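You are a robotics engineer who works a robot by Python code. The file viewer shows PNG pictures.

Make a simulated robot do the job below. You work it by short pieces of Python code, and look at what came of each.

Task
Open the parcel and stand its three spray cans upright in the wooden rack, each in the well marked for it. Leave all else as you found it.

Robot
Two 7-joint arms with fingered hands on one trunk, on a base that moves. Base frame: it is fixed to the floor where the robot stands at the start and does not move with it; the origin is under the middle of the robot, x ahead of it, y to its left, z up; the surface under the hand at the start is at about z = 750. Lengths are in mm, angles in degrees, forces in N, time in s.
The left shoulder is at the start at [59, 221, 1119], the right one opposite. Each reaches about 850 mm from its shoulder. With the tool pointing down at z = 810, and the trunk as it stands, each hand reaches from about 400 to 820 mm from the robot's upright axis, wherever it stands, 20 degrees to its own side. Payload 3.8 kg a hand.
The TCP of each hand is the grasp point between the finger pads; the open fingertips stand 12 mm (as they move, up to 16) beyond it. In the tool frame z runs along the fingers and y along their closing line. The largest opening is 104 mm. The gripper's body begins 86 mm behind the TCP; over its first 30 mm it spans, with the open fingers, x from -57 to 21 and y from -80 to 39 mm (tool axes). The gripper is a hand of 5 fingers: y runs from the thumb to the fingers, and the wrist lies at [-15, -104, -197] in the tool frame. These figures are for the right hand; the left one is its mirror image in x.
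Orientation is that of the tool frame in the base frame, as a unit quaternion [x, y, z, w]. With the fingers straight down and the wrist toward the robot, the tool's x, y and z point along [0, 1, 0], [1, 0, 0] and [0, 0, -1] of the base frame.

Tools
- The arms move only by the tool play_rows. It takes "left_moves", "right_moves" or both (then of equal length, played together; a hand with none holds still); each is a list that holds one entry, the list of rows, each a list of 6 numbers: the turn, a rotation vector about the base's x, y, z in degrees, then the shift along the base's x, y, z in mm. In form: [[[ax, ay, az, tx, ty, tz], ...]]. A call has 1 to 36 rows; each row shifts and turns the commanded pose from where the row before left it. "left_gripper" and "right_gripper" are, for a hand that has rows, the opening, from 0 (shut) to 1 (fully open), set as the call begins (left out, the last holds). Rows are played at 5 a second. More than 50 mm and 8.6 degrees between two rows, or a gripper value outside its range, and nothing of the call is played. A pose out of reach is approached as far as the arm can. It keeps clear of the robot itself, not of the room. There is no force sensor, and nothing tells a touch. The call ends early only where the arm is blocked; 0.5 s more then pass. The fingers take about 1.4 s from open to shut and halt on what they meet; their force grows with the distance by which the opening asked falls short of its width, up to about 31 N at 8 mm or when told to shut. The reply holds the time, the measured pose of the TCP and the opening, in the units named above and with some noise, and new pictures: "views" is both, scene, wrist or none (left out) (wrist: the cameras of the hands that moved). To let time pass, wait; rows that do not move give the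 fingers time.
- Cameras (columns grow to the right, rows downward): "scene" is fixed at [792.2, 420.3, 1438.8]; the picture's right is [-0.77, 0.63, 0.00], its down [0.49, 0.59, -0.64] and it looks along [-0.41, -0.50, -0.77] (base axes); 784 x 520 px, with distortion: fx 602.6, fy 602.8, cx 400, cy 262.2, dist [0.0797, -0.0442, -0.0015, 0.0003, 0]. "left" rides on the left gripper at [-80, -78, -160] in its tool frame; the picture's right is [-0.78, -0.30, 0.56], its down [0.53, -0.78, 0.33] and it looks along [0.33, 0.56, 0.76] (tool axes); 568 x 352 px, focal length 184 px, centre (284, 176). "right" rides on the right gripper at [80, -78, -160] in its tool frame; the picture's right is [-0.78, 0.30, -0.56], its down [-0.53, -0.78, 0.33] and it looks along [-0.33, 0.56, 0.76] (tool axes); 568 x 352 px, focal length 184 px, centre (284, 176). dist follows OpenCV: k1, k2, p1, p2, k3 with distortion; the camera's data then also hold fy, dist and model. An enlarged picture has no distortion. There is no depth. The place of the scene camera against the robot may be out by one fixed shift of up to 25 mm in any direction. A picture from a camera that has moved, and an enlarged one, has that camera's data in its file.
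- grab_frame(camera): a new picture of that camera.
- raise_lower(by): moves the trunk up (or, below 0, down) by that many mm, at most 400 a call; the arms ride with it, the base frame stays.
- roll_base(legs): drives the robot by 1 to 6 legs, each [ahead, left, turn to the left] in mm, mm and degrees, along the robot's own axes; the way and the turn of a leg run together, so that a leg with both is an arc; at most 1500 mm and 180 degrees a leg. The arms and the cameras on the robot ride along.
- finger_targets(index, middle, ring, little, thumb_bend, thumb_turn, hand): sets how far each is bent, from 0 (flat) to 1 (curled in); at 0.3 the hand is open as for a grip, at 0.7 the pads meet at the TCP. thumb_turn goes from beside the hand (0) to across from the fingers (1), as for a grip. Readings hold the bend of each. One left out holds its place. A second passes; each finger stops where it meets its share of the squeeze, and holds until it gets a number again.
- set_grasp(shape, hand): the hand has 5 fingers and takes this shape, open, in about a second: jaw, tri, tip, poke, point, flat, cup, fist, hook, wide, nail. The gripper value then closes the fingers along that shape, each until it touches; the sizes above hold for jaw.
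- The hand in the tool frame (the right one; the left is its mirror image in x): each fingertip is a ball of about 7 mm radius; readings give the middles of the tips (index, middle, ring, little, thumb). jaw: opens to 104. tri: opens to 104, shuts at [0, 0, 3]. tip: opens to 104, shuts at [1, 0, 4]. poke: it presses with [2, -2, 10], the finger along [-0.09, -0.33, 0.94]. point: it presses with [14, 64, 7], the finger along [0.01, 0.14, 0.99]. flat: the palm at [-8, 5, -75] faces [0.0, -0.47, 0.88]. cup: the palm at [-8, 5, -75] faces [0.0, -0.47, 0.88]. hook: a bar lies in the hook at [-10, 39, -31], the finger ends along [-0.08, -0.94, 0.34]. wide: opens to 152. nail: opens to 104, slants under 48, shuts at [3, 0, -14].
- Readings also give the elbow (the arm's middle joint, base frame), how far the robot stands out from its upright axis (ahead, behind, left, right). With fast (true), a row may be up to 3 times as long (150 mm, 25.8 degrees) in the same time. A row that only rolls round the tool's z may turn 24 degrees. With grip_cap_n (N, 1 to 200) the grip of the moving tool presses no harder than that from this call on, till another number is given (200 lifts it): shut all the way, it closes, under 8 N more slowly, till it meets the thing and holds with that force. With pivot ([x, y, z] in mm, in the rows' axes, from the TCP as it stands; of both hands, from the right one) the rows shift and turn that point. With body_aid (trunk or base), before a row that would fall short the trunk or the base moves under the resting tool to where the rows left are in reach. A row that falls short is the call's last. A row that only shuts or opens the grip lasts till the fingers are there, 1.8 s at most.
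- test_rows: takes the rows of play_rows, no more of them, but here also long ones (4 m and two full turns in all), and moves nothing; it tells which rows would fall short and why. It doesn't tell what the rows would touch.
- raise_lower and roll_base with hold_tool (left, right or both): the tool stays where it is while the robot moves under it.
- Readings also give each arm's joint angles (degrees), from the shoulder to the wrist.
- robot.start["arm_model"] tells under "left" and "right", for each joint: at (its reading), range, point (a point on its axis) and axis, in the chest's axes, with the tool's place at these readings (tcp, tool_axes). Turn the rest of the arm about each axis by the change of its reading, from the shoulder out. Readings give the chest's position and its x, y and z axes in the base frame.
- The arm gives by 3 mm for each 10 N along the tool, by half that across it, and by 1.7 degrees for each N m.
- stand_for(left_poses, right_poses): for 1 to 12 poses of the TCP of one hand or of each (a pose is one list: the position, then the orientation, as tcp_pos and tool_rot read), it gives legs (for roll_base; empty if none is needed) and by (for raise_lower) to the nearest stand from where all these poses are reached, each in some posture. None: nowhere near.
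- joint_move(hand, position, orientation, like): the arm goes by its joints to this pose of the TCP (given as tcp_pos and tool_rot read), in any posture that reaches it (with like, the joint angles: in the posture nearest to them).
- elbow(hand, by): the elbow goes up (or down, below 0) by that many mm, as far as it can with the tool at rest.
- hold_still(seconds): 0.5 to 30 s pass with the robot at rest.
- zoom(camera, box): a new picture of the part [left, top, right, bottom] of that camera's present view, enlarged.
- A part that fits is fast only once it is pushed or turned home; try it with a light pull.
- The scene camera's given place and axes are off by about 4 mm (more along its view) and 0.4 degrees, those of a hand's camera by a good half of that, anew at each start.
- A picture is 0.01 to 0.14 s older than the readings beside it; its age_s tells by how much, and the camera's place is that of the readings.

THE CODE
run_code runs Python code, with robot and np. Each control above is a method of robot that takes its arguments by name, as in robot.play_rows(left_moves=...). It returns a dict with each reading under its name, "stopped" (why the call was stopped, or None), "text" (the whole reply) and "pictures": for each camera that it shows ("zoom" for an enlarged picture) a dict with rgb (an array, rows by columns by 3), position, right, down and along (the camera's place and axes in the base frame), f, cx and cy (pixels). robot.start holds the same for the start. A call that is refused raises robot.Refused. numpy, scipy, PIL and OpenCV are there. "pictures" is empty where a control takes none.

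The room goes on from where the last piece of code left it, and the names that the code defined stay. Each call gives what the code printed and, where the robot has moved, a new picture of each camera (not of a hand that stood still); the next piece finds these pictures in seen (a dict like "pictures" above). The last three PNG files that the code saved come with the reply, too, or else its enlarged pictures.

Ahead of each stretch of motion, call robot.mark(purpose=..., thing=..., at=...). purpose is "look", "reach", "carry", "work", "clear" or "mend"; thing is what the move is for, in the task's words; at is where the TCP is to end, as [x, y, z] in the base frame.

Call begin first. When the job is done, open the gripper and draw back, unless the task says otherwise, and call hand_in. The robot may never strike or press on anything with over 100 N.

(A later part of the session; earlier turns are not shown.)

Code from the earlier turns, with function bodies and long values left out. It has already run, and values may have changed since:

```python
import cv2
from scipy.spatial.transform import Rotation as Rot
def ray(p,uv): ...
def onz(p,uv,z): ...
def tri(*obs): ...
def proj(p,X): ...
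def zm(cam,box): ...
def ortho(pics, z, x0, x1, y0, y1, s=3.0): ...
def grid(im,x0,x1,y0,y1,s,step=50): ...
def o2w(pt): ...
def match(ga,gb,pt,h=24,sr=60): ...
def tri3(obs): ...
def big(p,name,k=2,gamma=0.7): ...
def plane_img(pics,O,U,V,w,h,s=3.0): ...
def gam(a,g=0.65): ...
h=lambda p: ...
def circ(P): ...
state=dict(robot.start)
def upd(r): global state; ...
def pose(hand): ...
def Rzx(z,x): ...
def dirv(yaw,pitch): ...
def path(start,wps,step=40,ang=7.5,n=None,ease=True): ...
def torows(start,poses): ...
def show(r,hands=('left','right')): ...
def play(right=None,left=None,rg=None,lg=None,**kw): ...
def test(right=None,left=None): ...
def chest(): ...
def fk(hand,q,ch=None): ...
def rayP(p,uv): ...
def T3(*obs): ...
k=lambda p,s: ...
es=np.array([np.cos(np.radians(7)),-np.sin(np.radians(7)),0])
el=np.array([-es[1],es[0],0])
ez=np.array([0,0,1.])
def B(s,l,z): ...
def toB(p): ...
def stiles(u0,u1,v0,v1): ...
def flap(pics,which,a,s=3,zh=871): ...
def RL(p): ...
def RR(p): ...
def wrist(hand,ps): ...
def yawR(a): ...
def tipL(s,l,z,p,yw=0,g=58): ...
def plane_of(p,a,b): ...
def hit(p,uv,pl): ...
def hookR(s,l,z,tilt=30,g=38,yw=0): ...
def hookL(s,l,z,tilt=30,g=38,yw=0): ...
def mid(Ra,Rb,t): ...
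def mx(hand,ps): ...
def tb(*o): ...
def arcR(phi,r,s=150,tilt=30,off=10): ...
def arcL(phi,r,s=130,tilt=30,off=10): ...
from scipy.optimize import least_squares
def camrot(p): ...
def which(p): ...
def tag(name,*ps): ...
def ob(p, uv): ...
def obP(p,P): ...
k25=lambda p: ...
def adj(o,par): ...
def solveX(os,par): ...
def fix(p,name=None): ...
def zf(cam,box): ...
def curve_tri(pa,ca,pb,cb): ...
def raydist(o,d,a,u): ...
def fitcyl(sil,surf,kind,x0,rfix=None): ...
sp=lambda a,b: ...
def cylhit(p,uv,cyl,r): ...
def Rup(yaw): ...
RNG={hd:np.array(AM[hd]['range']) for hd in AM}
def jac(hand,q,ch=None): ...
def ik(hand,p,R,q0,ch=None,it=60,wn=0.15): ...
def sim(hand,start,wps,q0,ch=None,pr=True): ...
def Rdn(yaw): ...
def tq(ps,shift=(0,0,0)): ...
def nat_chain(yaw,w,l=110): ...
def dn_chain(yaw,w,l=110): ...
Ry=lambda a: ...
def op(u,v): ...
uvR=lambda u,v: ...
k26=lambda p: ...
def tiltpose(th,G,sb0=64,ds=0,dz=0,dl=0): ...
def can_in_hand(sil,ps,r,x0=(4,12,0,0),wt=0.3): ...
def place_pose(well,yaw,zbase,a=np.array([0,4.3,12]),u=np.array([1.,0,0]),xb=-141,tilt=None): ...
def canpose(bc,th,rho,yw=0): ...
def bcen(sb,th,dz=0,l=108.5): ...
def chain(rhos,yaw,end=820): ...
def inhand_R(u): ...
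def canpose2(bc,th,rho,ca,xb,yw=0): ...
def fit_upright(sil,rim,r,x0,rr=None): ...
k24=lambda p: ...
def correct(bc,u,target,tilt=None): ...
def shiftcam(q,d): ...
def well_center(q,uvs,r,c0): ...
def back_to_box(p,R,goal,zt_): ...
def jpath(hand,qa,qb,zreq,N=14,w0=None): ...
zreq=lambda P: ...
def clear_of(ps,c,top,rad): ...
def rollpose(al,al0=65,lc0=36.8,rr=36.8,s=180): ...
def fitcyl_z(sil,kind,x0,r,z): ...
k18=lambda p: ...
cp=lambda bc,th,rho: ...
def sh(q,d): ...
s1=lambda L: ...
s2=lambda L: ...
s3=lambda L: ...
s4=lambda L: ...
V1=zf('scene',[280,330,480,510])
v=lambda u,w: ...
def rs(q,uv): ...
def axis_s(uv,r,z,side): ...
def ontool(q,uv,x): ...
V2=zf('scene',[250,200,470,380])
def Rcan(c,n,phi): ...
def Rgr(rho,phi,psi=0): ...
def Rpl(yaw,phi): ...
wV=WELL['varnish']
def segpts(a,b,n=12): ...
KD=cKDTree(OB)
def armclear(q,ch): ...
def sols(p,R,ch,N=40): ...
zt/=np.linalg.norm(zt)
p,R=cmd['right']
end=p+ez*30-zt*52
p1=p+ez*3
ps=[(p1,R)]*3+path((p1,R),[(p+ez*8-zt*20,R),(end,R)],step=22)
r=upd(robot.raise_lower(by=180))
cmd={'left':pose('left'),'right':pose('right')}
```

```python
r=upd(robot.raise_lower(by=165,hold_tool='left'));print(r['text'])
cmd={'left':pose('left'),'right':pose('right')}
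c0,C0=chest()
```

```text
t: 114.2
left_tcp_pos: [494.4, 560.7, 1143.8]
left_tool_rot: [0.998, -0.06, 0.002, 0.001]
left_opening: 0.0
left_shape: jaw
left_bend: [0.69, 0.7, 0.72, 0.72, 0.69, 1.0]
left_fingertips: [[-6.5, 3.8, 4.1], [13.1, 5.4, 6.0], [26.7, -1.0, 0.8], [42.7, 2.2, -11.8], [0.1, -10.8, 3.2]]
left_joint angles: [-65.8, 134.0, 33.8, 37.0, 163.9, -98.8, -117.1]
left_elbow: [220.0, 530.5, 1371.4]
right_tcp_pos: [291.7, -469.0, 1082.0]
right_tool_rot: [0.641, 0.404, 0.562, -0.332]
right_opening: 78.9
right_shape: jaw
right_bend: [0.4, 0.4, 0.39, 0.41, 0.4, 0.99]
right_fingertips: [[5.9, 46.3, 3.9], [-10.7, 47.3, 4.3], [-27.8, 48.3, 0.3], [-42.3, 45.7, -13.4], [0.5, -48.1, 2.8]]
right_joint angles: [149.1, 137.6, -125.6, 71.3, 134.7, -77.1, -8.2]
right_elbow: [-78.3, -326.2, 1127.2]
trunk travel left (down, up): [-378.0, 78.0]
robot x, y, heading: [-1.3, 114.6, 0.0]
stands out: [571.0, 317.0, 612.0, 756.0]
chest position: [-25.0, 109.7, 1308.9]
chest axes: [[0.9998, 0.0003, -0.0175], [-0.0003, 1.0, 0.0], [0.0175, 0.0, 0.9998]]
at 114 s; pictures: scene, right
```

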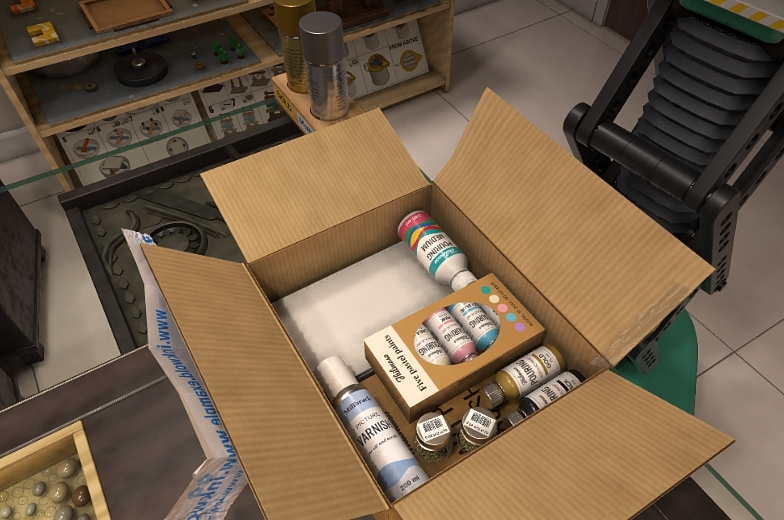

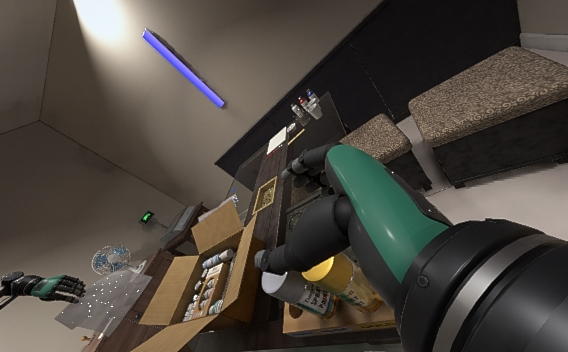

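```python
lo,hi=RNG['right'].T
def ikls(p,R,q0,w=0.02,ch=None,hand='right'):
    lo,hi=RNG[hand].T;Rm_=R.as_matrix()
    def f(q):
        P,R_,J,ps=jac(hand,q,ch)
        R_=R_ if isinstance(R_,np.ndarray) else R_.as_matrix()
        return np.r_[P-p,200*cv2.Rodrigues(R_@Rm_.T)[0].ravel(),w*(q-q0)]
    s=least_squares(f,np.clip(q0,lo+1,hi-1),bounds=(lo,hi));return s.x,np.linalg.norm(s.fun[:6])
def tool2(tip_tool,tip_w,R): return np.array(tip_w)-R.apply(tip_tool)
qn=np.array(state['right_joint angles'])
Rd=Rgr(16,18,10)
for nm,(p_,R_) in dict(drag0=(tool2([-2.5,47,4],B(240,232,843),Rd),Rd),hover=(tool2([-2.5,47,4],B(236,225,960),Rd),Rd),grip=(B(217,112,810),Rgr(20,18)),place=(np.array([wV[0],wV[1],862]),Rpl(-25,18))).items():
    print(nm,p_.round())
    for g in ([57,30,-92,60,-19,-42,119],[57,30,-92,60,80,-30,10],[47,29,-76,78,159,39,-73],[30,10,-30,60,0,-30,50],[-12,82,-55,111,-93,-58,72],[33,83,-103,111,91,63,-108]):
        q,e=ikls(p_,R_,np.array(g,float));print('   ',q.round(),round(e,1),jac('right',q)[3][3].round(),'clear',round(armclear(q,None)))
```

```text
drag0 [586. 166. 834.]
    [ 58.  11. -98.  59.  -2. -31. 109.] 0.0 [ 257. -138. 1145.] clear 123
    [ 36.   6. -56.  59.  -6. -29.  68.] 0.0 [ 195. -116. 1077.] clear 69
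    [  22.  -12.  -21.   58.  164.   27. -145.] 9.2 [ 142.  -40. 1054.] clear 39
    [ 28.  -1. -38.  59.  -7. -28.  49.] 0.0 [ 168.  -86. 1059.] clear 47
    [ 35.   6. -56.  59.  -6. -29.  68.] 0.0 [ 194. -116. 1076.] clear 68
    [  22.  -12.  -21.   58.  164.   27. -145.] 9.2 [ 142.  -40. 1054.] clear 39
hover [581. 159. 951.]
    [ 69.  22. -96.  83.  14. -43.  98.] 0.0 [ 275. -193. 1201.] clear 201
    [ 46.  18. -66.  83.   9. -47.  71.] 0.0 [ 227. -179. 1117.] clear 154
    [  16.  -23.  -11.   82.  164.   47. -165.] 12.9 [ 113.    8. 1059.] clear 100
    [ 30.   6. -40.  83.   2. -49.  46.] 0.0 [ 175. -123. 1063.] clear 99
    [ 36.  12. -50.  83.   5. -48.  56.] 0.0 [ 195. -149. 1080.] clear 119
    [  16.  -23.  -11.   82.  164.   47. -165.] 12.9 [ 113.    8. 1059.] clear 100
grip [595.  51. 810.]
    [ 51.  23. -93.  63. -18. -34. 122.] 0.0 [ 230. -196. 1128.] clear 73
    [ 19.   3. -24.  63. -17. -22.  50.] 0.1 [ 129. -112. 1038.] clear 40
    [ 43.  22. -78.  63. 160.  32. -71.] 0.0 [ 208. -194. 1103.] clear 73
    [ 19.   4. -27.  63. -18. -22.  54.] 0.0 [ 132. -118. 1039.] clear 43
    [ 29.  16. -52.  63. -22. -27.  85.] 0.0 [ 167. -170. 1065.] clear 72
    [ 41.  22. -75.  63. 159.  31. -73.] 0.0 [ 203. -193. 1098.] clear 73
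place [ 339. -250.  862.]
    [  42.   78. -117.  107.  -84.  -60.   74.] 0.0 [  62. -392. 1235.] clear 134
    [  48.   77. -124.  107.  -83.  -62.   74.] 0.0 [  69. -391. 1237.] clear 134
    [  28.   79. -101.  107.   94.   58. -107.] 0.0 [  48. -393. 1231.] clear 134
    [ -4.  78. -65. 107. -91. -52.  73.] 0.0 [  19. -392. 1222.] clear 134
    [-12.  77. -57. 107. -92. -50.  73.] 0.0 [  11. -391. 1219.] clear 134
    [  31.   79. -104.  107.   94.   58. -107.] 0.0 [  51. -393. 1232.] clear 134
at 114 s; pictures: none, as the robot has not moved
```

```python
Rd=Rgr(16,18,5)
pH=tool2([-2.5,47,4],B(232,222,915),Rd)
HP=np.array([[x,y,z] for x in(-58,24) for y,z in((-68,-40),(-48,8),(48,10),(70,-40),(-80,-100),(39,-100),(0,-60))]+[[95,-90,-160],[95,-60,-150]],float)
def chk(qs):
    for q in qs:
        P,R_,J,ps=jac('right',q);R_=R_ if isinstance(R_,np.ndarray) else R_.as_matrix()
        H=P+HP@R_.T
        print(P.round(),'low',H[:,2].min().round(),'hand clear',KD.query(H)[0].min().round(),'arm',round(armclear(q,None)),'z',R_[:,2].round(1))
qH,e=ikls(pH,Rd,np.array([69,18,-98,75,10,-40,103.]));print(qH.round(),e,pH)
chk([qn+(qH-qn)*t for t in np.linspace(0,1,13)])
```

```text
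[ 65.  18. -99.  77.   7. -46. 107.] 0.0008449011487469313 [577.  160.8 906.4]
[ 291. -469. 1083.] low 1023.0 hand clear 77.0 arm 229 z [ 0.5  0.9 -0.1]
[ 302. -494. 1083.] low 1018.0 hand clear 95.0 arm 264 z [ 0.4  0.8 -0.4]
[ 320. -518. 1085.] low 1022.0 hand clear 122.0 arm 290 z [ 0.3  0.7 -0.6]
[ 348. -535. 1090.] low 1036.0 hand clear 141.0 arm 306 z [ 0.2  0.6 -0.8]
[ 389. -542. 1096.] low 1055.0 hand clear 154.0 arm 314 z [ 0.   0.4 -0.9]
[ 441. -532. 1098.] low 1071.0 hand clear 161.0 arm 315 z [-0.   0.2 -1. ]
[ 501. -500. 1092.] low 1078.0 hand clear 166.0 arm 311 z [-0.   0.1 -1. ]
[ 561. -442. 1074.] low 1062.0 hand clear 180.0 arm 307 z [-0.  -0.1 -1. ]
[ 614. -358. 1043.] low 1026.0 hand clear 170.0 arm 290 z [ 0.1 -0.2 -1. ]
[ 648. -250. 1004.] low 984.0 hand clear 84.0 arm 240 z [ 0.2 -0.2 -1. ]
[ 655. -122.  961.] low 941.0 hand clear 38.0 arm 208 z [ 0.2 -0.1 -1. ]
[632.  18. 925.] low 897.0 hand clear 13.0 arm 192 z [ 0.3  0.1 -1. ]
[577. 161. 906.] low 869.0 hand clear 37.0 arm 161 z [ 0.3  0.3 -0.9]
at 114 s; pictures: none, as the robot has not moved
```

```python
st=cmd['right']
ps=path(st,[(np.array([400,-250,1085.]),mid(st[1],Rd,0.5)),(np.array([520,50,1030.]),mid(st[1],Rd,0.9)),(pH,Rd)],step=45,ang=8)
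print(len(ps),tq(ps), np.degrees((Rd*st[1].inv()).magnitude()))
qs=jpath('right',qn,qH,lambda P:1075 if P[1]<-250 else (1075-(P[1]+250)*0.2 if P[1]<60 else 900),N=14)
chk(qs);print(np.array(qs).round())
def q2pose(q):
    P,R_,_,_=jac('right',q);return (P,Rot.from_matrix(R_) if isinstance(R_,np.ndarray) else R_)
wp=[q2pose(q) for q in qs[:-1]]+[(pH,Rd)]
ps2=path(st,wp,step=47,ang=8.2);print(len(ps2),tq(ps2))
```

```text
18 ok 65.4597095804897
[ 317. -428. 1091.] low 1028.0 hand clear 71.0 arm 227 z [ 0.3  0.9 -0.3]
[ 337. -385. 1090.] low 1024.0 hand clear 68.0 arm 229 z [ 0.1  0.9 -0.5]
[ 354. -340. 1084.] low 1021.0 hand clear 72.0 arm 239 z [-0.   0.8 -0.6]
[ 370. -296. 1078.] low 1021.0 hand clear 70.0 arm 253 z [-0.1  0.6 -0.8]
[ 388. -250. 1074.] low 1024.0 hand clear 87.0 arm 261 z [-0.2  0.5 -0.8]
[ 406. -202. 1071.] low 1028.0 hand clear 114.0 arm 267 z [-0.2  0.4 -0.9]
[ 426. -152. 1068.] low 1031.0 hand clear 133.0 arm 280 z [-0.2  0.3 -0.9]
[ 447. -102. 1063.] low 1030.0 hand clear 135.0 arm 297 z [-0.1  0.3 -1. ]
[ 470.  -51. 1053.] low 1025.0 hand clear 143.0 arm 291 z [-0.1  0.3 -1. ]
[ 496.   -2. 1036.] low 1013.0 hand clear 139.0 arm 273 z [-0.   0.2 -1. ]
[ 523.   44. 1013.] low 987.0 hand clear 125.0 arm 258 z [ 0.   0.3 -1. ]
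[549.  86. 982.] low 953.0 hand clear 97.0 arm 239 z [ 0.1  0.3 -1. ]
[568. 124. 945.] low 912.0 hand clear 64.0 arm 206 z [ 0.2  0.3 -0.9]
[577. 161. 906.] low 869.0 hand clear 37.0 arm 161 z [ 0.3  0.3 -0.9]
[[ 143.  131. -127.   81.  126.  -75.    2.]
 [ 138.  124. -127.   91.  118.  -72.   13.]
 [ 133.  116. -127.  100.  110.  -69.   22.]
 [ 127.  108. -127.  107.  102.  -65.   30.]
 [ 123.  100. -125.  114.   96.  -61.   38.]
 [ 118.   91. -123.  118.   89.  -56.   45.]
 [ 113.   82. -121.  120.   82.  -52.   51.]
 [ 108.   73. -117.  119.   75.  -47.   57.]
 [ 103.   63. -114.  117.   67.  -44.   63.]
 [  96.   54. -111.  112.   57.  -42.   71.]
 [  89.   45. -107.  105.   46.  -42.   79.]
 [  82.   36. -104.   97.   34.  -42.   88.]
 [  74.   27. -101.   87.   21.  -44.   97.]
 [  65.   18.  -99.   77.    7.  -46.  107.]]
20 ok
at 114 s; pictures: scene
```

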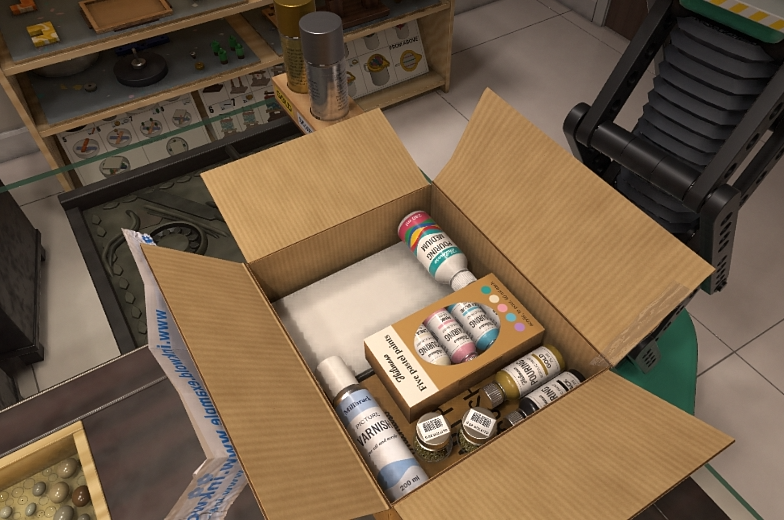

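```python
robot.mark(purpose='reach',thing='varnish spray can',at=[586,166,834])
ps=path(st,[(np.array([385,-270,1075.]),mid(st[1],Rd,0.45)),(np.array([520,55,1010.]),mid(st[1],Rd,0.88)),(pH,Rd)],step=45,ang=8)
print(tq(ps))
r=play(right=ps,rg=0.6)
print('arm clear',armclear(np.array(state['right_joint angles']),None))
W1=zf('right',[150,90,430,330]); big(W1,'a.png',2.4,0.6)
```

```text
ok
right err [0.8 0.3 0.9] 0.3
t 119.1 stopped None
right [577.8, 161.1, 907.3] [0.687, 0.696, 0.208, -0.007] open 63.0 q [80.2, 12.6, -120.5, 77.2, 11.6, -43.8, 126.7] elbow [293.6, -151.3, 1240.8]
arm clear 160.85970379431754
at 119 s; pictures: scene, right, a.png
```

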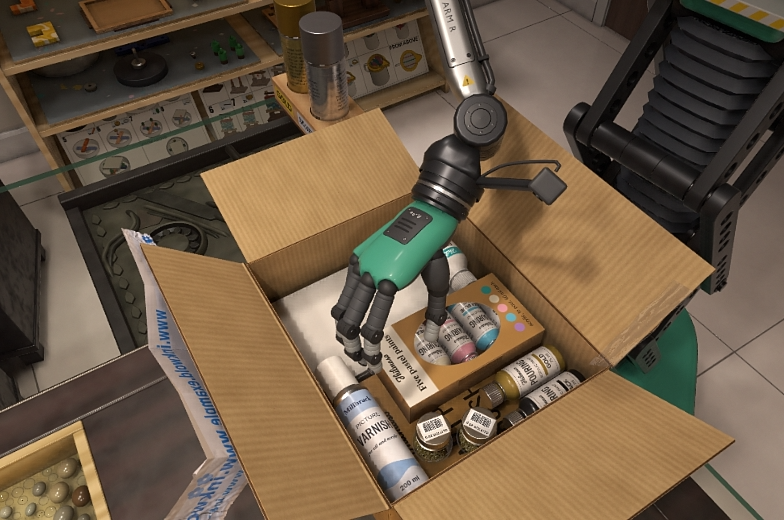

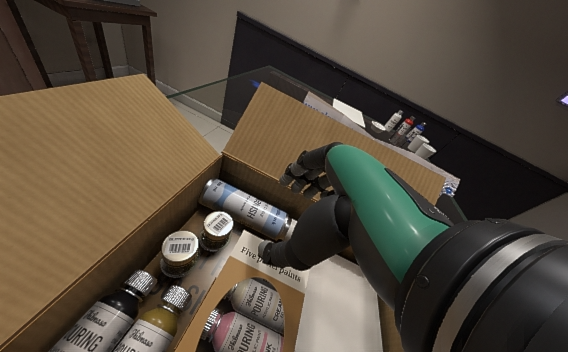

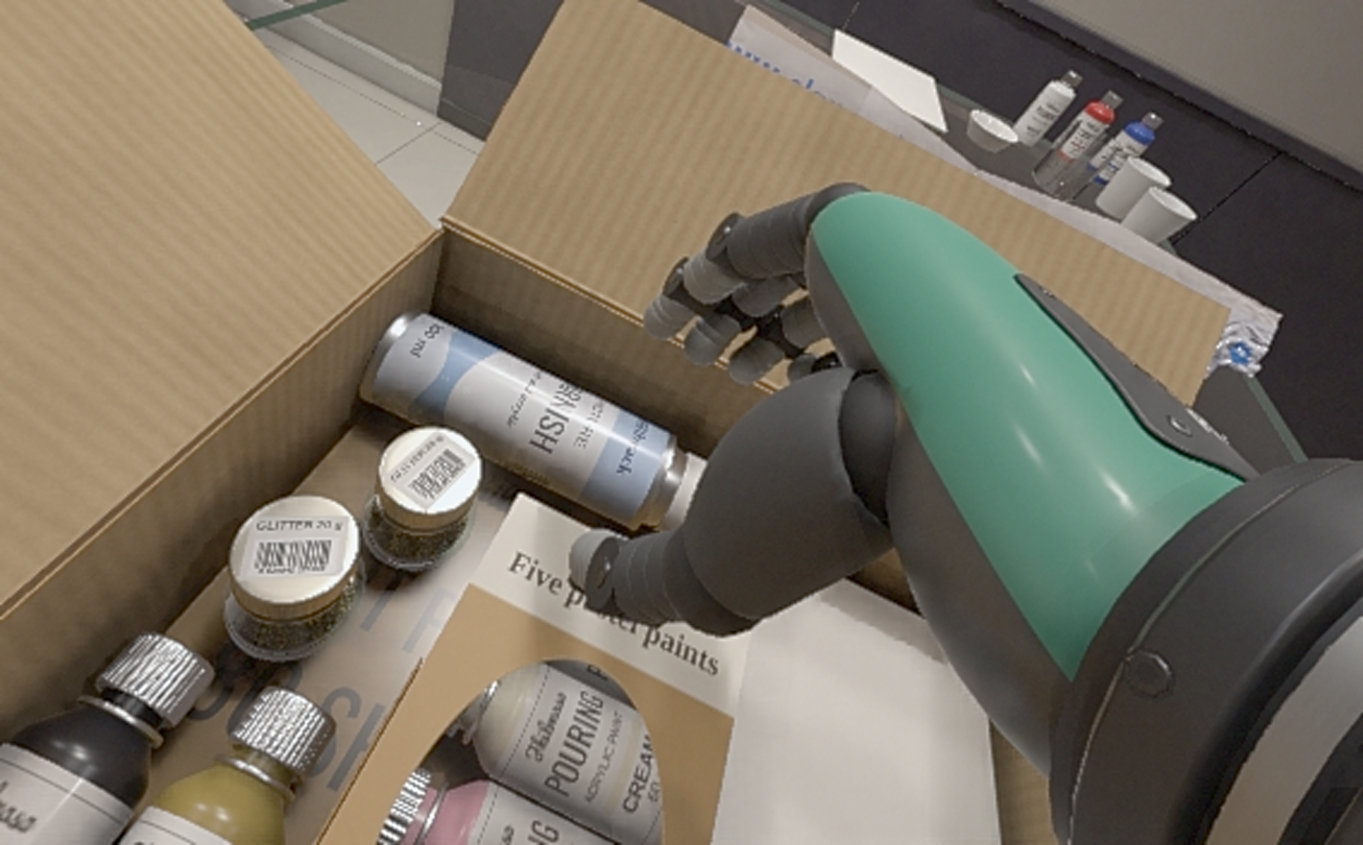

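```python
W2=zf('right',[190,165,320,260]); big(W2,'a.png',2.4,0.6)
W3=zf('scene',[290,290,470,510]); big(W3,'b.png',2,0.7)
print(W2['rgb'].shape,W3['rgb'].shape)
def hb(uv,z): return toB(onz(W1,(uv[0]/2.4,uv[1]/2.4),z)).round(1)
print('set corner',hb((520,493),832),'set right edge',hb((735,715),832),hb((712,840),832),'wall top',hb((445,225),866),hb((640,325),866))
for z_ in (786,790,793): print('white far edge',z_,hb((850,580),z_),hb((918,615),z_),'right edge',hb((990,730),z_),hb((1000,840),z_))
```

```text
(352, 568, 3) (521, 784, 3)
set corner [191.5 245.9 832. ] set right edge [153.8 147.1 832. ] [119.3 147.5 832. ] wall top [269.5 329.1 866. ] [268.4 234.  866. ]
white far edge 786 [256.8  81.6 786. ] [256.2  43.  786. ] right edge [217.2   7.2 786. ] [175.4   8.1 786. ]
white far edge 790 [253.8  83.9 790. ] [253.2  45.9 790. ] right edge [214.9  10.6 790. ] [173.7  11.5 790. ]
white far edge 793 [251.6  85.6 793. ] [251.1  48.  793. ] right edge [213.1  13.1 793. ] [172.4  14.  793. ]
at 119 s; pictures: a.png, b.png
```

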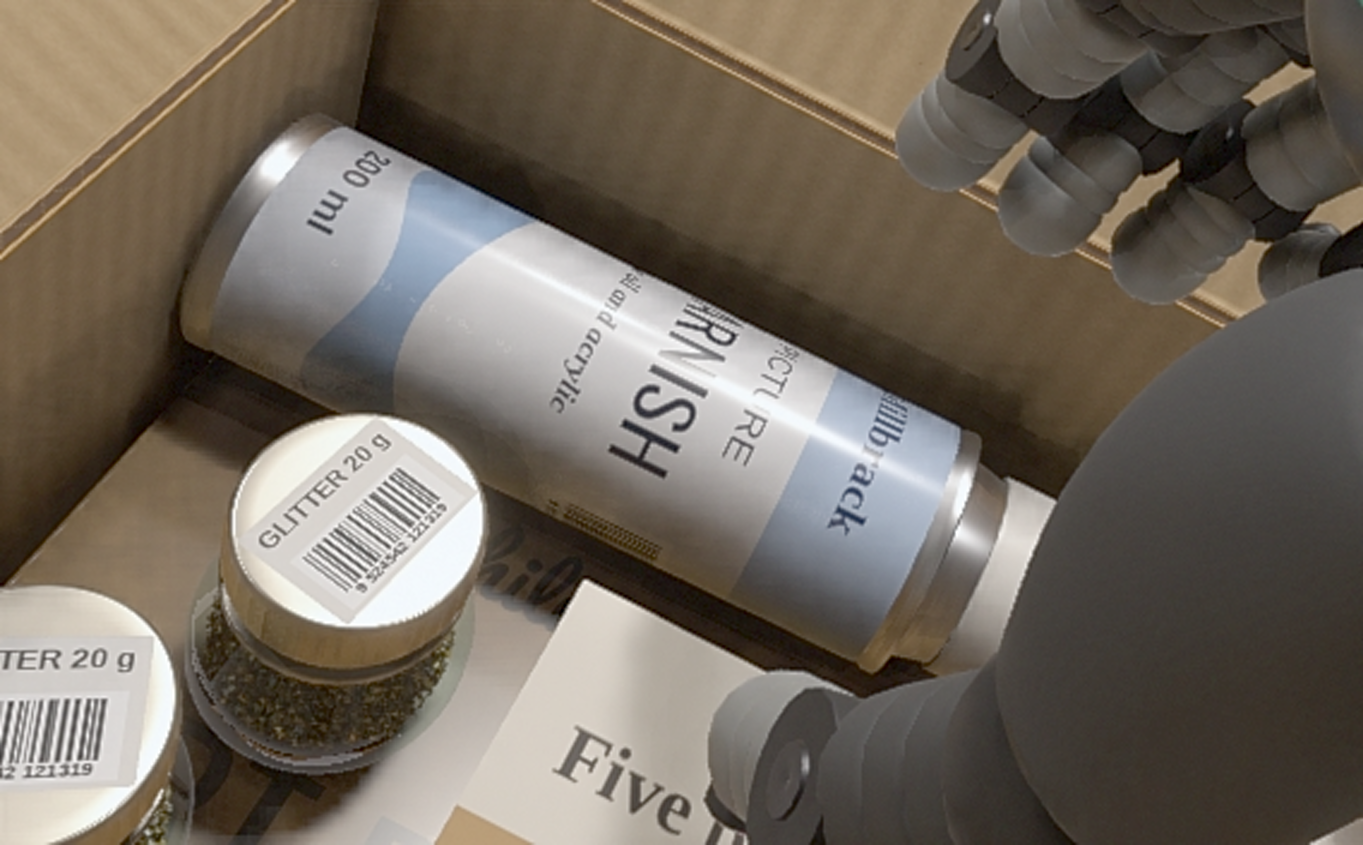

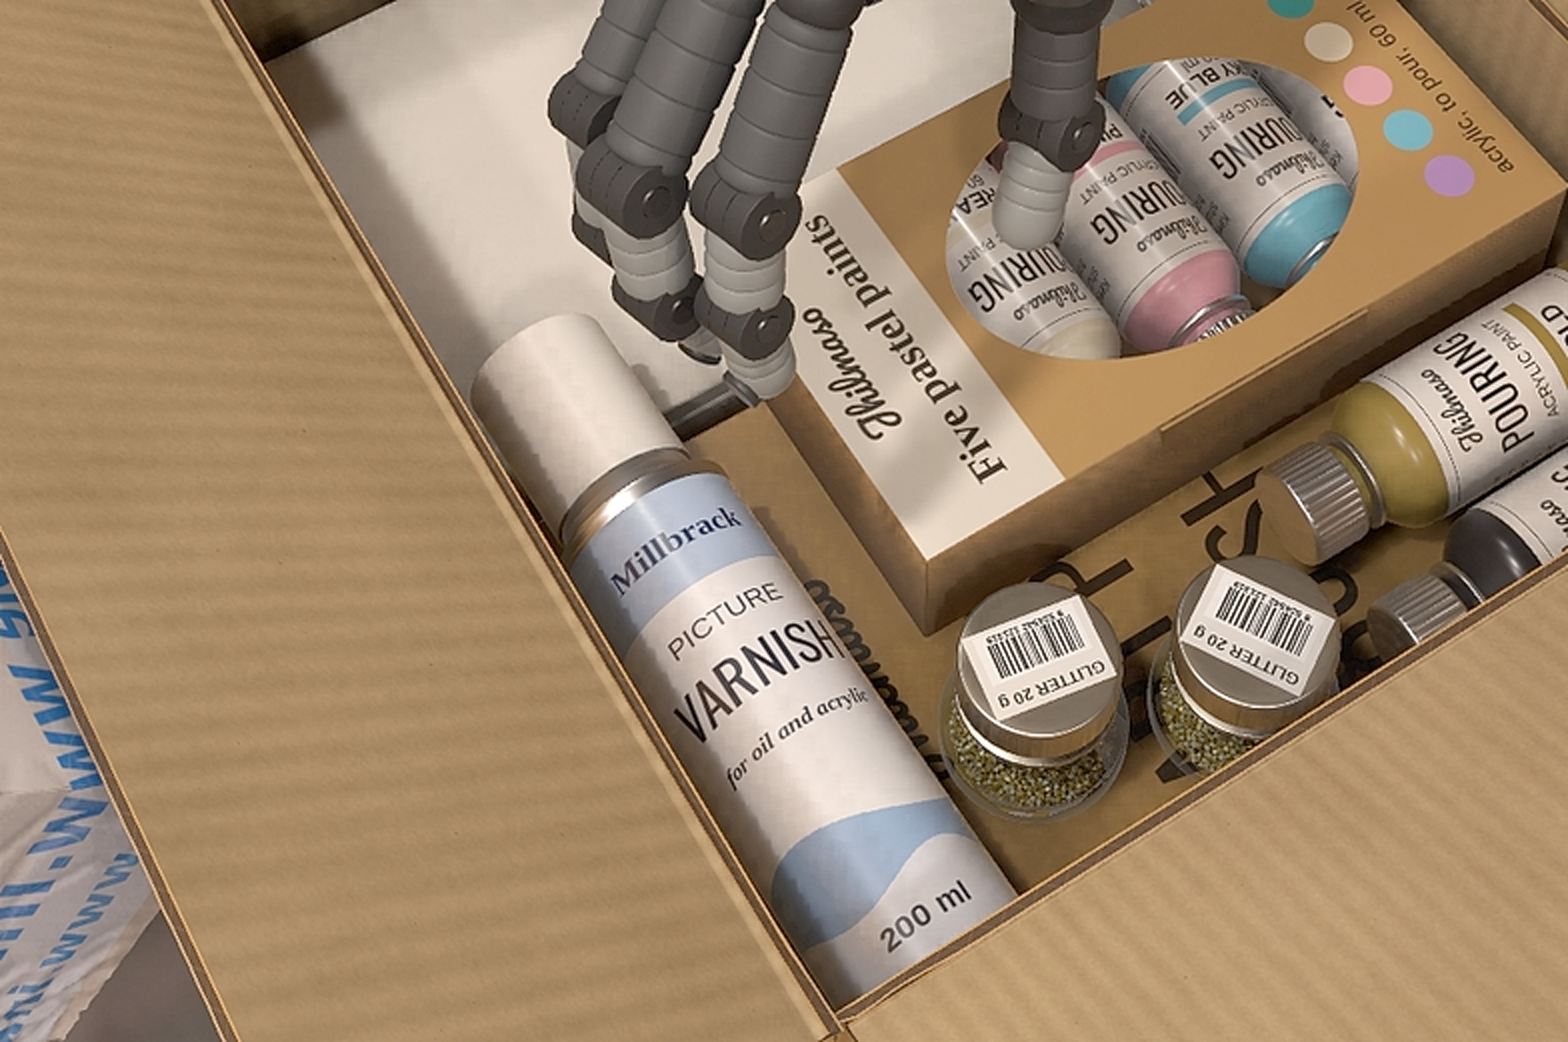

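```python
def tri2(obs):
    A=np.zeros((3,3));b=np.zeros(3);rs_=[ray(q,uv) for q,uv in obs]
    for o,d in rs_:
        d=d/np.linalg.norm(d);M=np.eye(3)-np.outer(d,d);A+=M;b+=M@o
    P=np.linalg.solve(A,b);return P,[round(np.linalg.norm(np.cross(P-o,d/np.linalg.norm(d))),1) for o,d in rs_]
w2=lambda u,v:(W2,(u/2.4,v/2.4)); w3=lambda u,v:(W3,(u/2,v/2)); w1=lambda u,v:(W1,(u/2.4,v/2.4))
P,e=tri2([w2(585,580),w3(927,558)]);print('set corner',toB(P),e)
P,e=tri2([w1(443,226),w3(843,1015)]);print('box corner',toB(P),e)
def fitB(body,cap,x0):
    rb=[ray(*o) for o in body];rc=[ray(*o) for o in cap]
    def mk(x): 
        a=B(x[0],230,x[1]);u=el+es*x[2]+ez*x[3];return a,u/np.linalg.norm(u)
    def f(x):
        a,u=mk(x);return [raydist(o,d,a,u)-x[4] for o,d in rb]+[raydist(o,d,a,u)-x[5] for o,d in rc]+[0.02*(x[4]-22.3),0.02*(x[5]-17.5),x[3]*5]
    s=least_squares(f,x0);print('s,z at l=230',s.x[:2],'yaw,pitch',np.degrees(s.x[2:4]),'R',s.x[4:],s.fun);return mk(s.x)
aV,uV=fitB([w2(350,127),w2(960,428),w2(215,357),w2(860,662),w3(732,485),w3(1016,890)],[w3(592,320),w3(682,447),w3(473,400),w3(560,532),w2(1010,479),w2(1055,498)],[240,815,0,0,22.3,17.5])
for z_ in (780,786,793):
    print(z_,'right edge scene',toB(onz(V2,(275/2,597/2),z_)).round(1),toB(onz(V2,(1020/2,240/2),z_)).round(1),'hand',hb((990,730),z_),hb((1000,840),z_))
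def onaxis(o_,r_):
    o,d=ray(*o_);d=d/np.linalg.norm(d)
    a_=d-uV*(d@uV);b_=(o-aV)-uV*((o-aV)@uV);A=a_@a_;Bq=2*a_@b_;Cq=b_@b_-r_*r_;t=(-Bq-np.sqrt(max(0,Bq*Bq-4*A*Cq)))/2/A;return toB(o+d*t).round(1)
print('base',onaxis(w2(222,208),22.5),'body top end',onaxis(w2(940,540),22.5),'cap bottom',onaxis(w2(985,555),17.5), 'scene body top',onaxis(w3(635,488),22.5),'cap end',onaxis(w3(520,335),17.5))
```

```text
set corner [193.4 246.6 828. ] [np.float64(0.6), np.float64(0.6)]
box corner [269.1 331.4 864.3] [np.float64(1.5), np.float64(1.5)]
s,z at l=230 [238.8 811. ] yaw,pitch [-1.  -0.2] R [22.4 17.3] [ 0.5 -0.6  0.5  0.1 -0.5 -0.1 -0.3  0.2 -0.1 -0.5  0.1  0.6  0.  -0.  -0. ]
780 right edge scene [251.3   4.9 780. ] [ 49.4   4.1 780. ] hand [220.8   2.1 780. ] [178.    3.1 780. ]
786 right edge scene [252.3   9.5 786. ] [ 52.3   8.7 786. ] hand [217.2   7.2 786. ] [175.4   8.1 786. ]
793 right edge scene [253.5  14.8 793. ] [ 55.7  14.  793. ] hand [213.1  13.1 793. ] [172.4  14.  793. ]
base [224.1 328.  829. ] body top end [227.8 197.2 830.4] cap bottom [231.8 188.4 826.8] scene body top [240.9 199.5 833.5] cap end [243.1 147.2 828.5]
at 119 s; pictures: none, as the robot has not moved
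```

```python
r=upd(robot.finger_targets(index=0.5,middle=0.3,ring=0.95,little=0.95,thumb_bend=0.3,thumb_turn=0.0,hand='right'))
print(state['right_fingertips'],state['right_bend'])
W4=zf('scene',[300,170,500,400]); big(W4,'b.png',1.6,0.7)
```

```text
[[6.4, 33.0, 4.1], [-11.0, 58.7, 3.2], [-25.8, -10.2, -17.9], [-37.1, -4.2, -16.2], [59.2, -58.4, -13.3]] [0.5, 0.3, 0.79, 0.75, 0.29, 0.61]
at 120 s; pictures: scene, right, b.png
```

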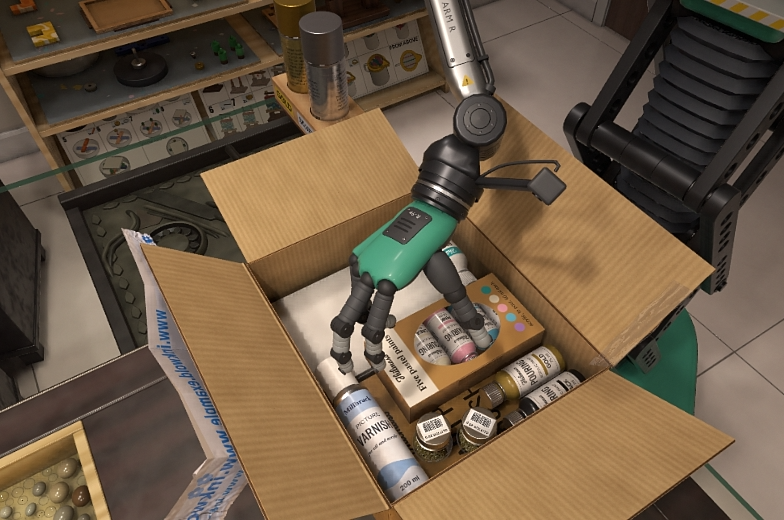

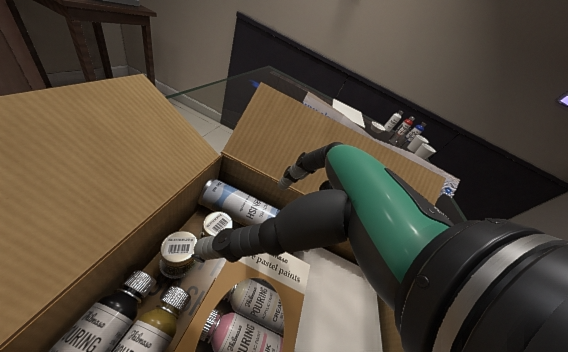

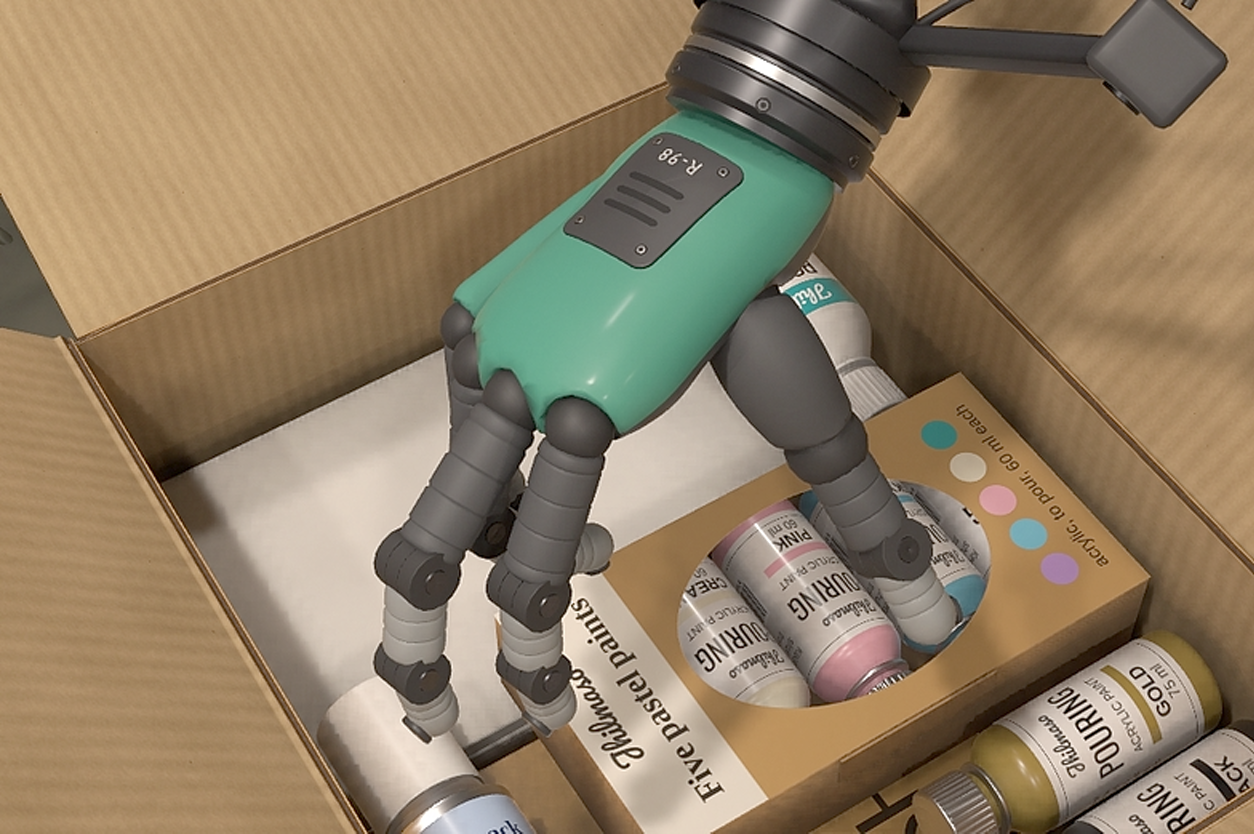

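```python
r=robot.test_rows(right_moves=[[[0,0,0,0,0,0]]]);T=np.array(r['right fingertips at the last pose, as now bent (base frame)'])
p,R=pose('right');print(R.inv().apply(T-p).round(1));print([toB(t).round(1) for t in T])
```

```text
[[  6.4  31.5   3.6]
 [-10.6  57.6   3.9]
 [-24.9 -10.7 -18.5]
 [-37.   -4.8 -16.1]
 [ 59.  -59.5 -14.1]]
[array([216.7, 229.1, 915. ]), array([244.6, 215.4, 917. ]), array([176.3, 188.9, 914. ]), array([184.6, 178.8, 910. ]), array([116.6, 265.2, 921. ])]
at 120 s; pictures: scene
```

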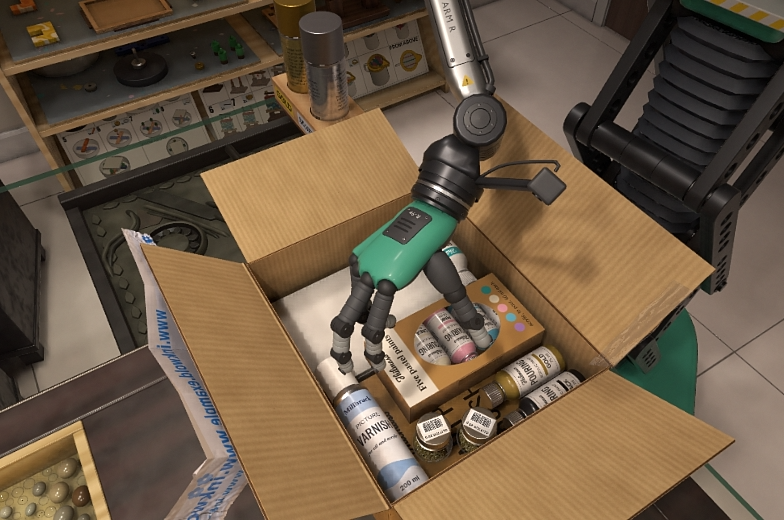

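```python
TI=np.array(state['right_fingertips'],float)
Rd=Rgr(9,9,0)
ti,tm=Rd.apply(TI[0]),Rd.apply(TI[1])
def sz(v): return np.array([v@es,v[2]])
a_,b_=sz(ti),sz(tm);m_=(a_+b_)/2;d_=b_-a_;L=np.linalg.norm(d_);n_=np.array([d_[1],-d_[0]])/L
ax=m_+n_*np.sqrt(29.4**2-(L/2)**2)   # can axis relative to the TCP (s,z)
lm=(ti@el+tm@el)/2
def dragpose(s_,l_,z_): return (B(s_-ax[0],l_-lm,z_-ax[1]),Rd)
pc=dragpose(239,222,811)
print('tips',[toB(pc[0]+Rd.apply(t)).round(1) for t in TI])
ps=path(cmd['right'],[(pc[0]+ez*35-es*4,Rd),(pc[0]+ez*8,Rd)],step=25,ang=6)+[(pc[0]+ez*2,Rd),(pc[0]-ez*1.5,Rd),(pc[0]-ez*4,Rd)]
print(tq(ps+[dragpose(218,107,806)]),pc[0])
r=play(right=ps)
print(state['right_fingertips'])
W4=zf('scene',[290,300,470,500]); big(W4,'a.png',1.6,0.7)
W5=zf('right',[220,110,360,230]); big(W5,'b.png',2.2,0.55)
```

```text
tips [array([223.9, 230.7, 836.2]), array([249.6, 213.3, 838.4]), array([178.6, 195.4, 846. ]), array([185.1, 184.5, 843.5]), array([129.6, 280.1, 847.1])]
ok [582.7 164.8 834.1]
right err [1.1 0.5 5.7] 0.81
t 122.5 stopped None
right [583.8, 165.3, 835.8] [0.74, 0.662, 0.115, 0.012] open 130.3 q [69.3, 0.3, -115.5, 54.1, 25.3, -45.6, 109.5] elbow [280.7, -86.7, 1186.4]
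[[6.0, 31.7, 3.6], [-11.0, 58.7, 3.2], [-23.8, -12.6, -55.9], [-31.1, -16.7, -42.4], [108.3, -27.9, -79.8]]
at 124 s; pictures: scene, right, a.png, b.png
```

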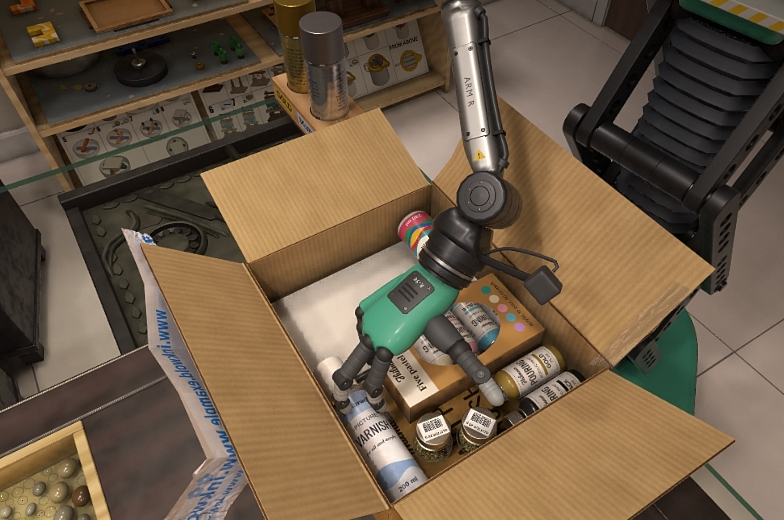

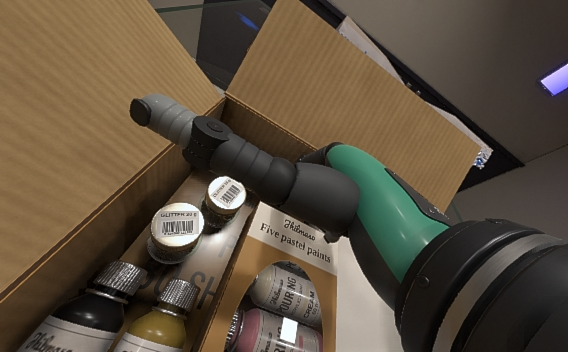

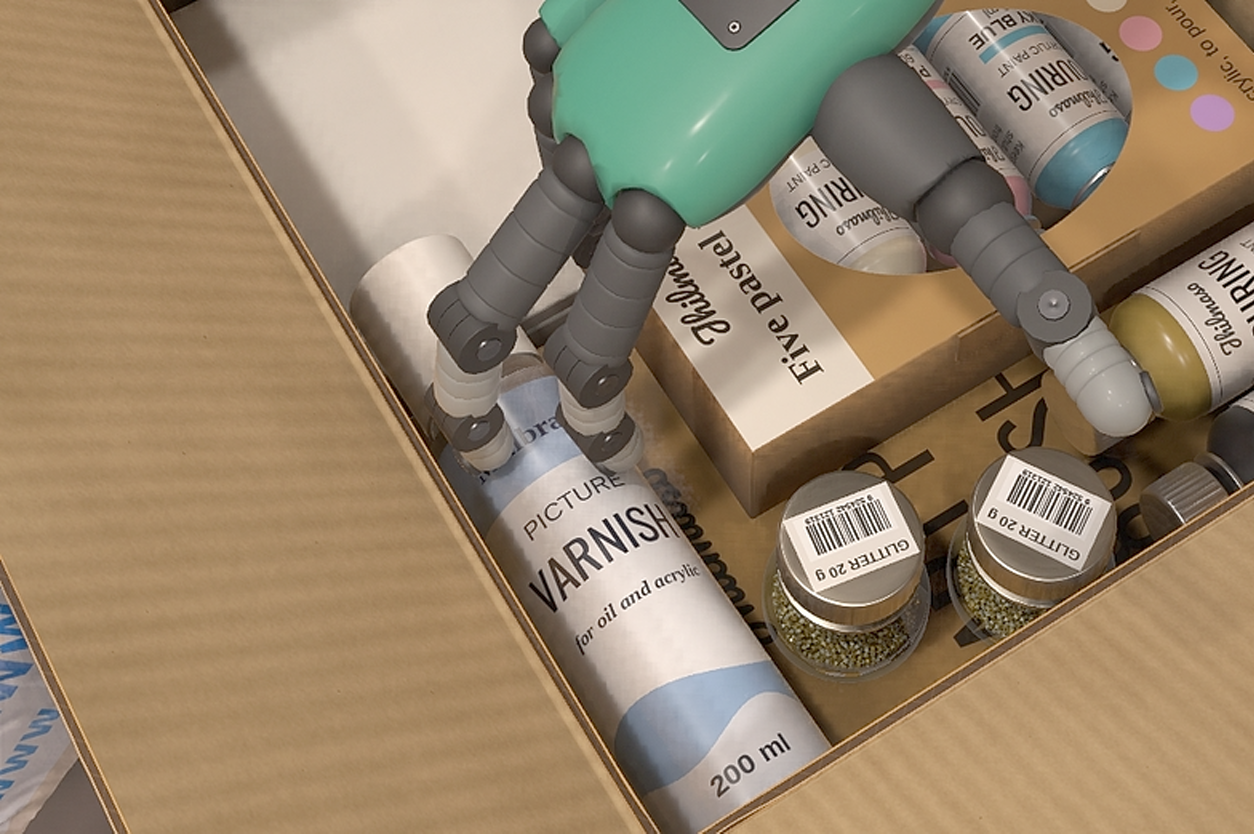

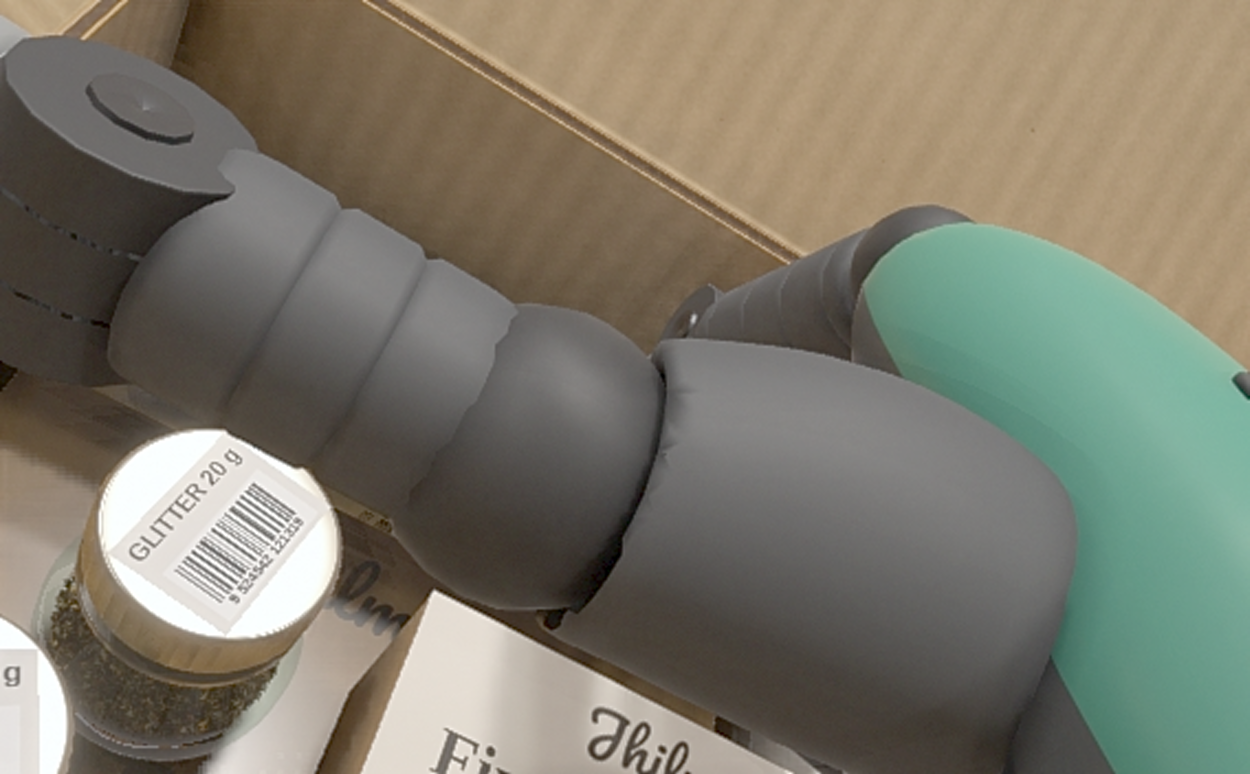

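```python
robot.mark(purpose='work',thing='varnish spray can',at=list(dragpose(218,107,806)[0]))
ps=[dragpose(239-0.09*d,222-d,808.5) for d in (3,10,20,31,40)]
r=play(right=ps)
print(state['right_fingertips'])
W4=zf('scene',[270,280,470,500]); big(W4,'a.png',1.6,0.7)
```

```text
right err [0.5 0.3 0.6] 0.18
t 125.3 stopped None
right [574.7, 125.8, 832.2] [0.74, 0.664, 0.11, 0.008] open 128.6 q [71.1, 8.3, -116.8, 63.9, 22.5, -46.3, 112.5] elbow [285.9, -127.6, 1196.5]
[[5.9, 27.0, 4.3], [-11.2, 60.8, 2.8], [-23.9, -13.2, -57.3], [-31.5, -15.5, -45.5], [108.3, -27.9, -79.8]]
at 125 s; pictures: scene, right, a.png
```

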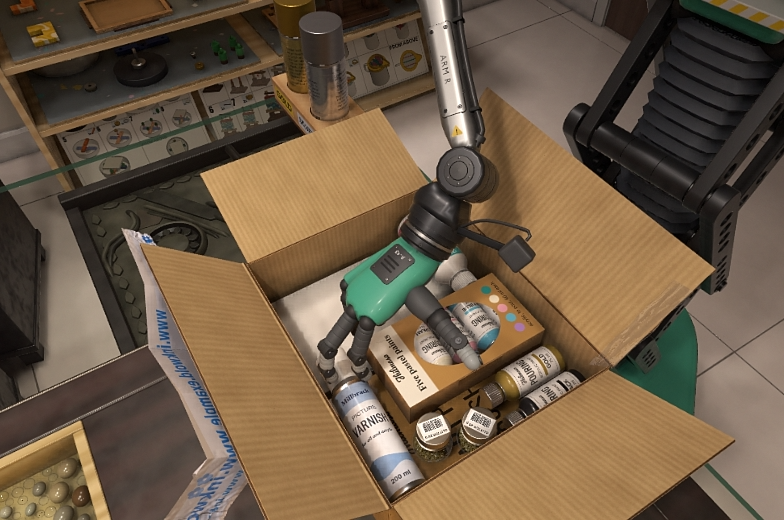

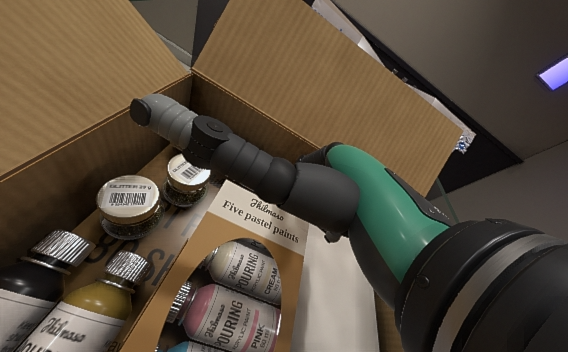

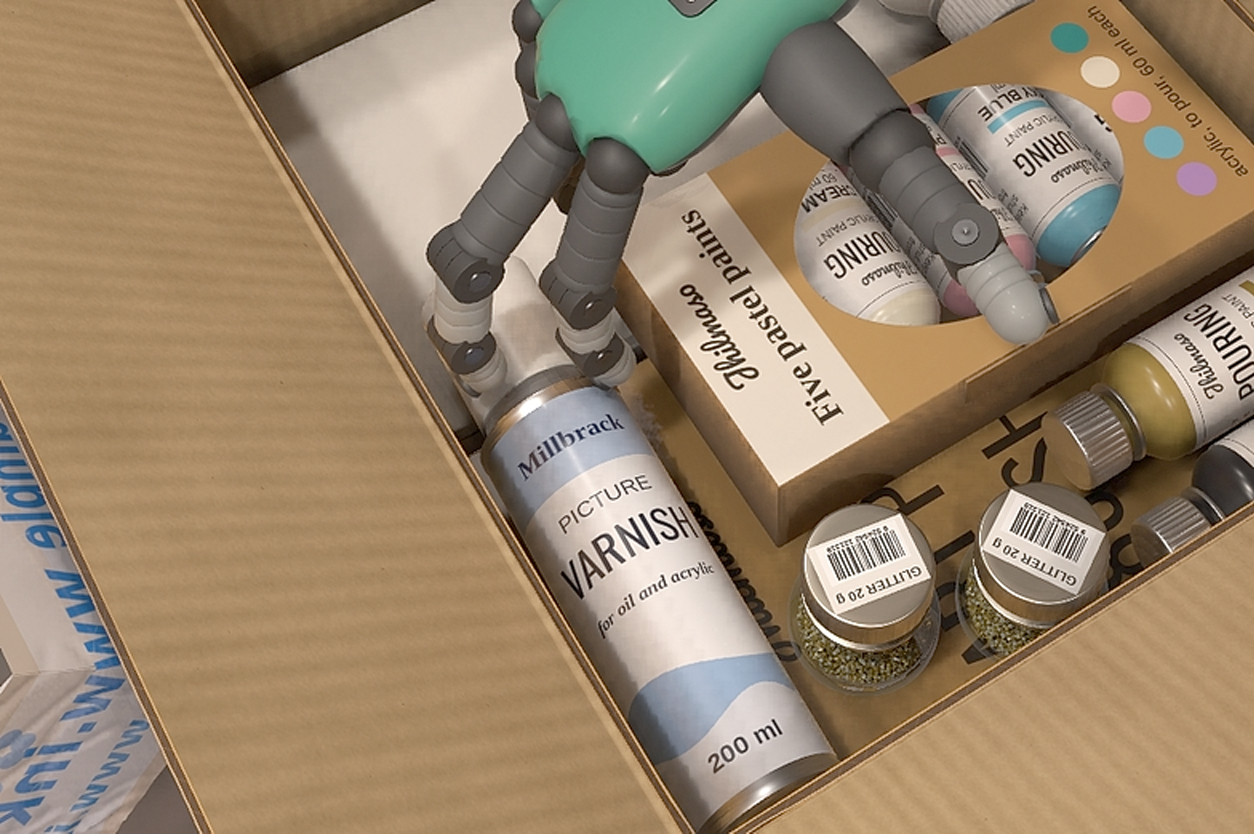

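```python
W5=zf('scene',[305,335,395,415]); big(W5,'a.png',1.8,0.6)
w4=lambda u,v:(W4,(u/1.6,v/1.6))
aV,uV=fitB([w4(620,395),w4(832,755),w4(484,455)],[w4(527,268),w4(428,300)],[236,811,0,0,22.3,17.5])
aV=B(236,230,811);uV=el
print('body top end',onaxis(w4(545,395),22.5),'base',onaxis(w4(770,800),22.5))
for uv in [(632,280),(745,232),(640,297),(748,246),(665,303),(757,256)]: print(uv,toB(onz(V1,(uv[0]/2,uv[1]/2),788)).round(1))
print(state['right_bend'])
```

```text
s,z at l=230 [ 313.5 1247.6] yaw,pitch [3.8 0.2] R [6.1 4.4] [-0.2  0.1  0.1  0.1 -0.1 -0.3 -0.3  0. ]
body top end [236.  190.2 833.5] base [244.1 320.8 832. ]
(632, 280) [217.1 163.6 788. ]
(745, 232) [192.2 166.4 788. ]
(640, 297) [217.7 167.8 788. ]
(748, 246) [193.3 169.5 788. ]
(665, 303) [214.1 171.7 788. ]
(757, 256) [193.  172.5 788. ]
[0.55, 0.3, 0.96, 0.9, 0.34, 0.02]
at 126 s; pictures: a.png
```

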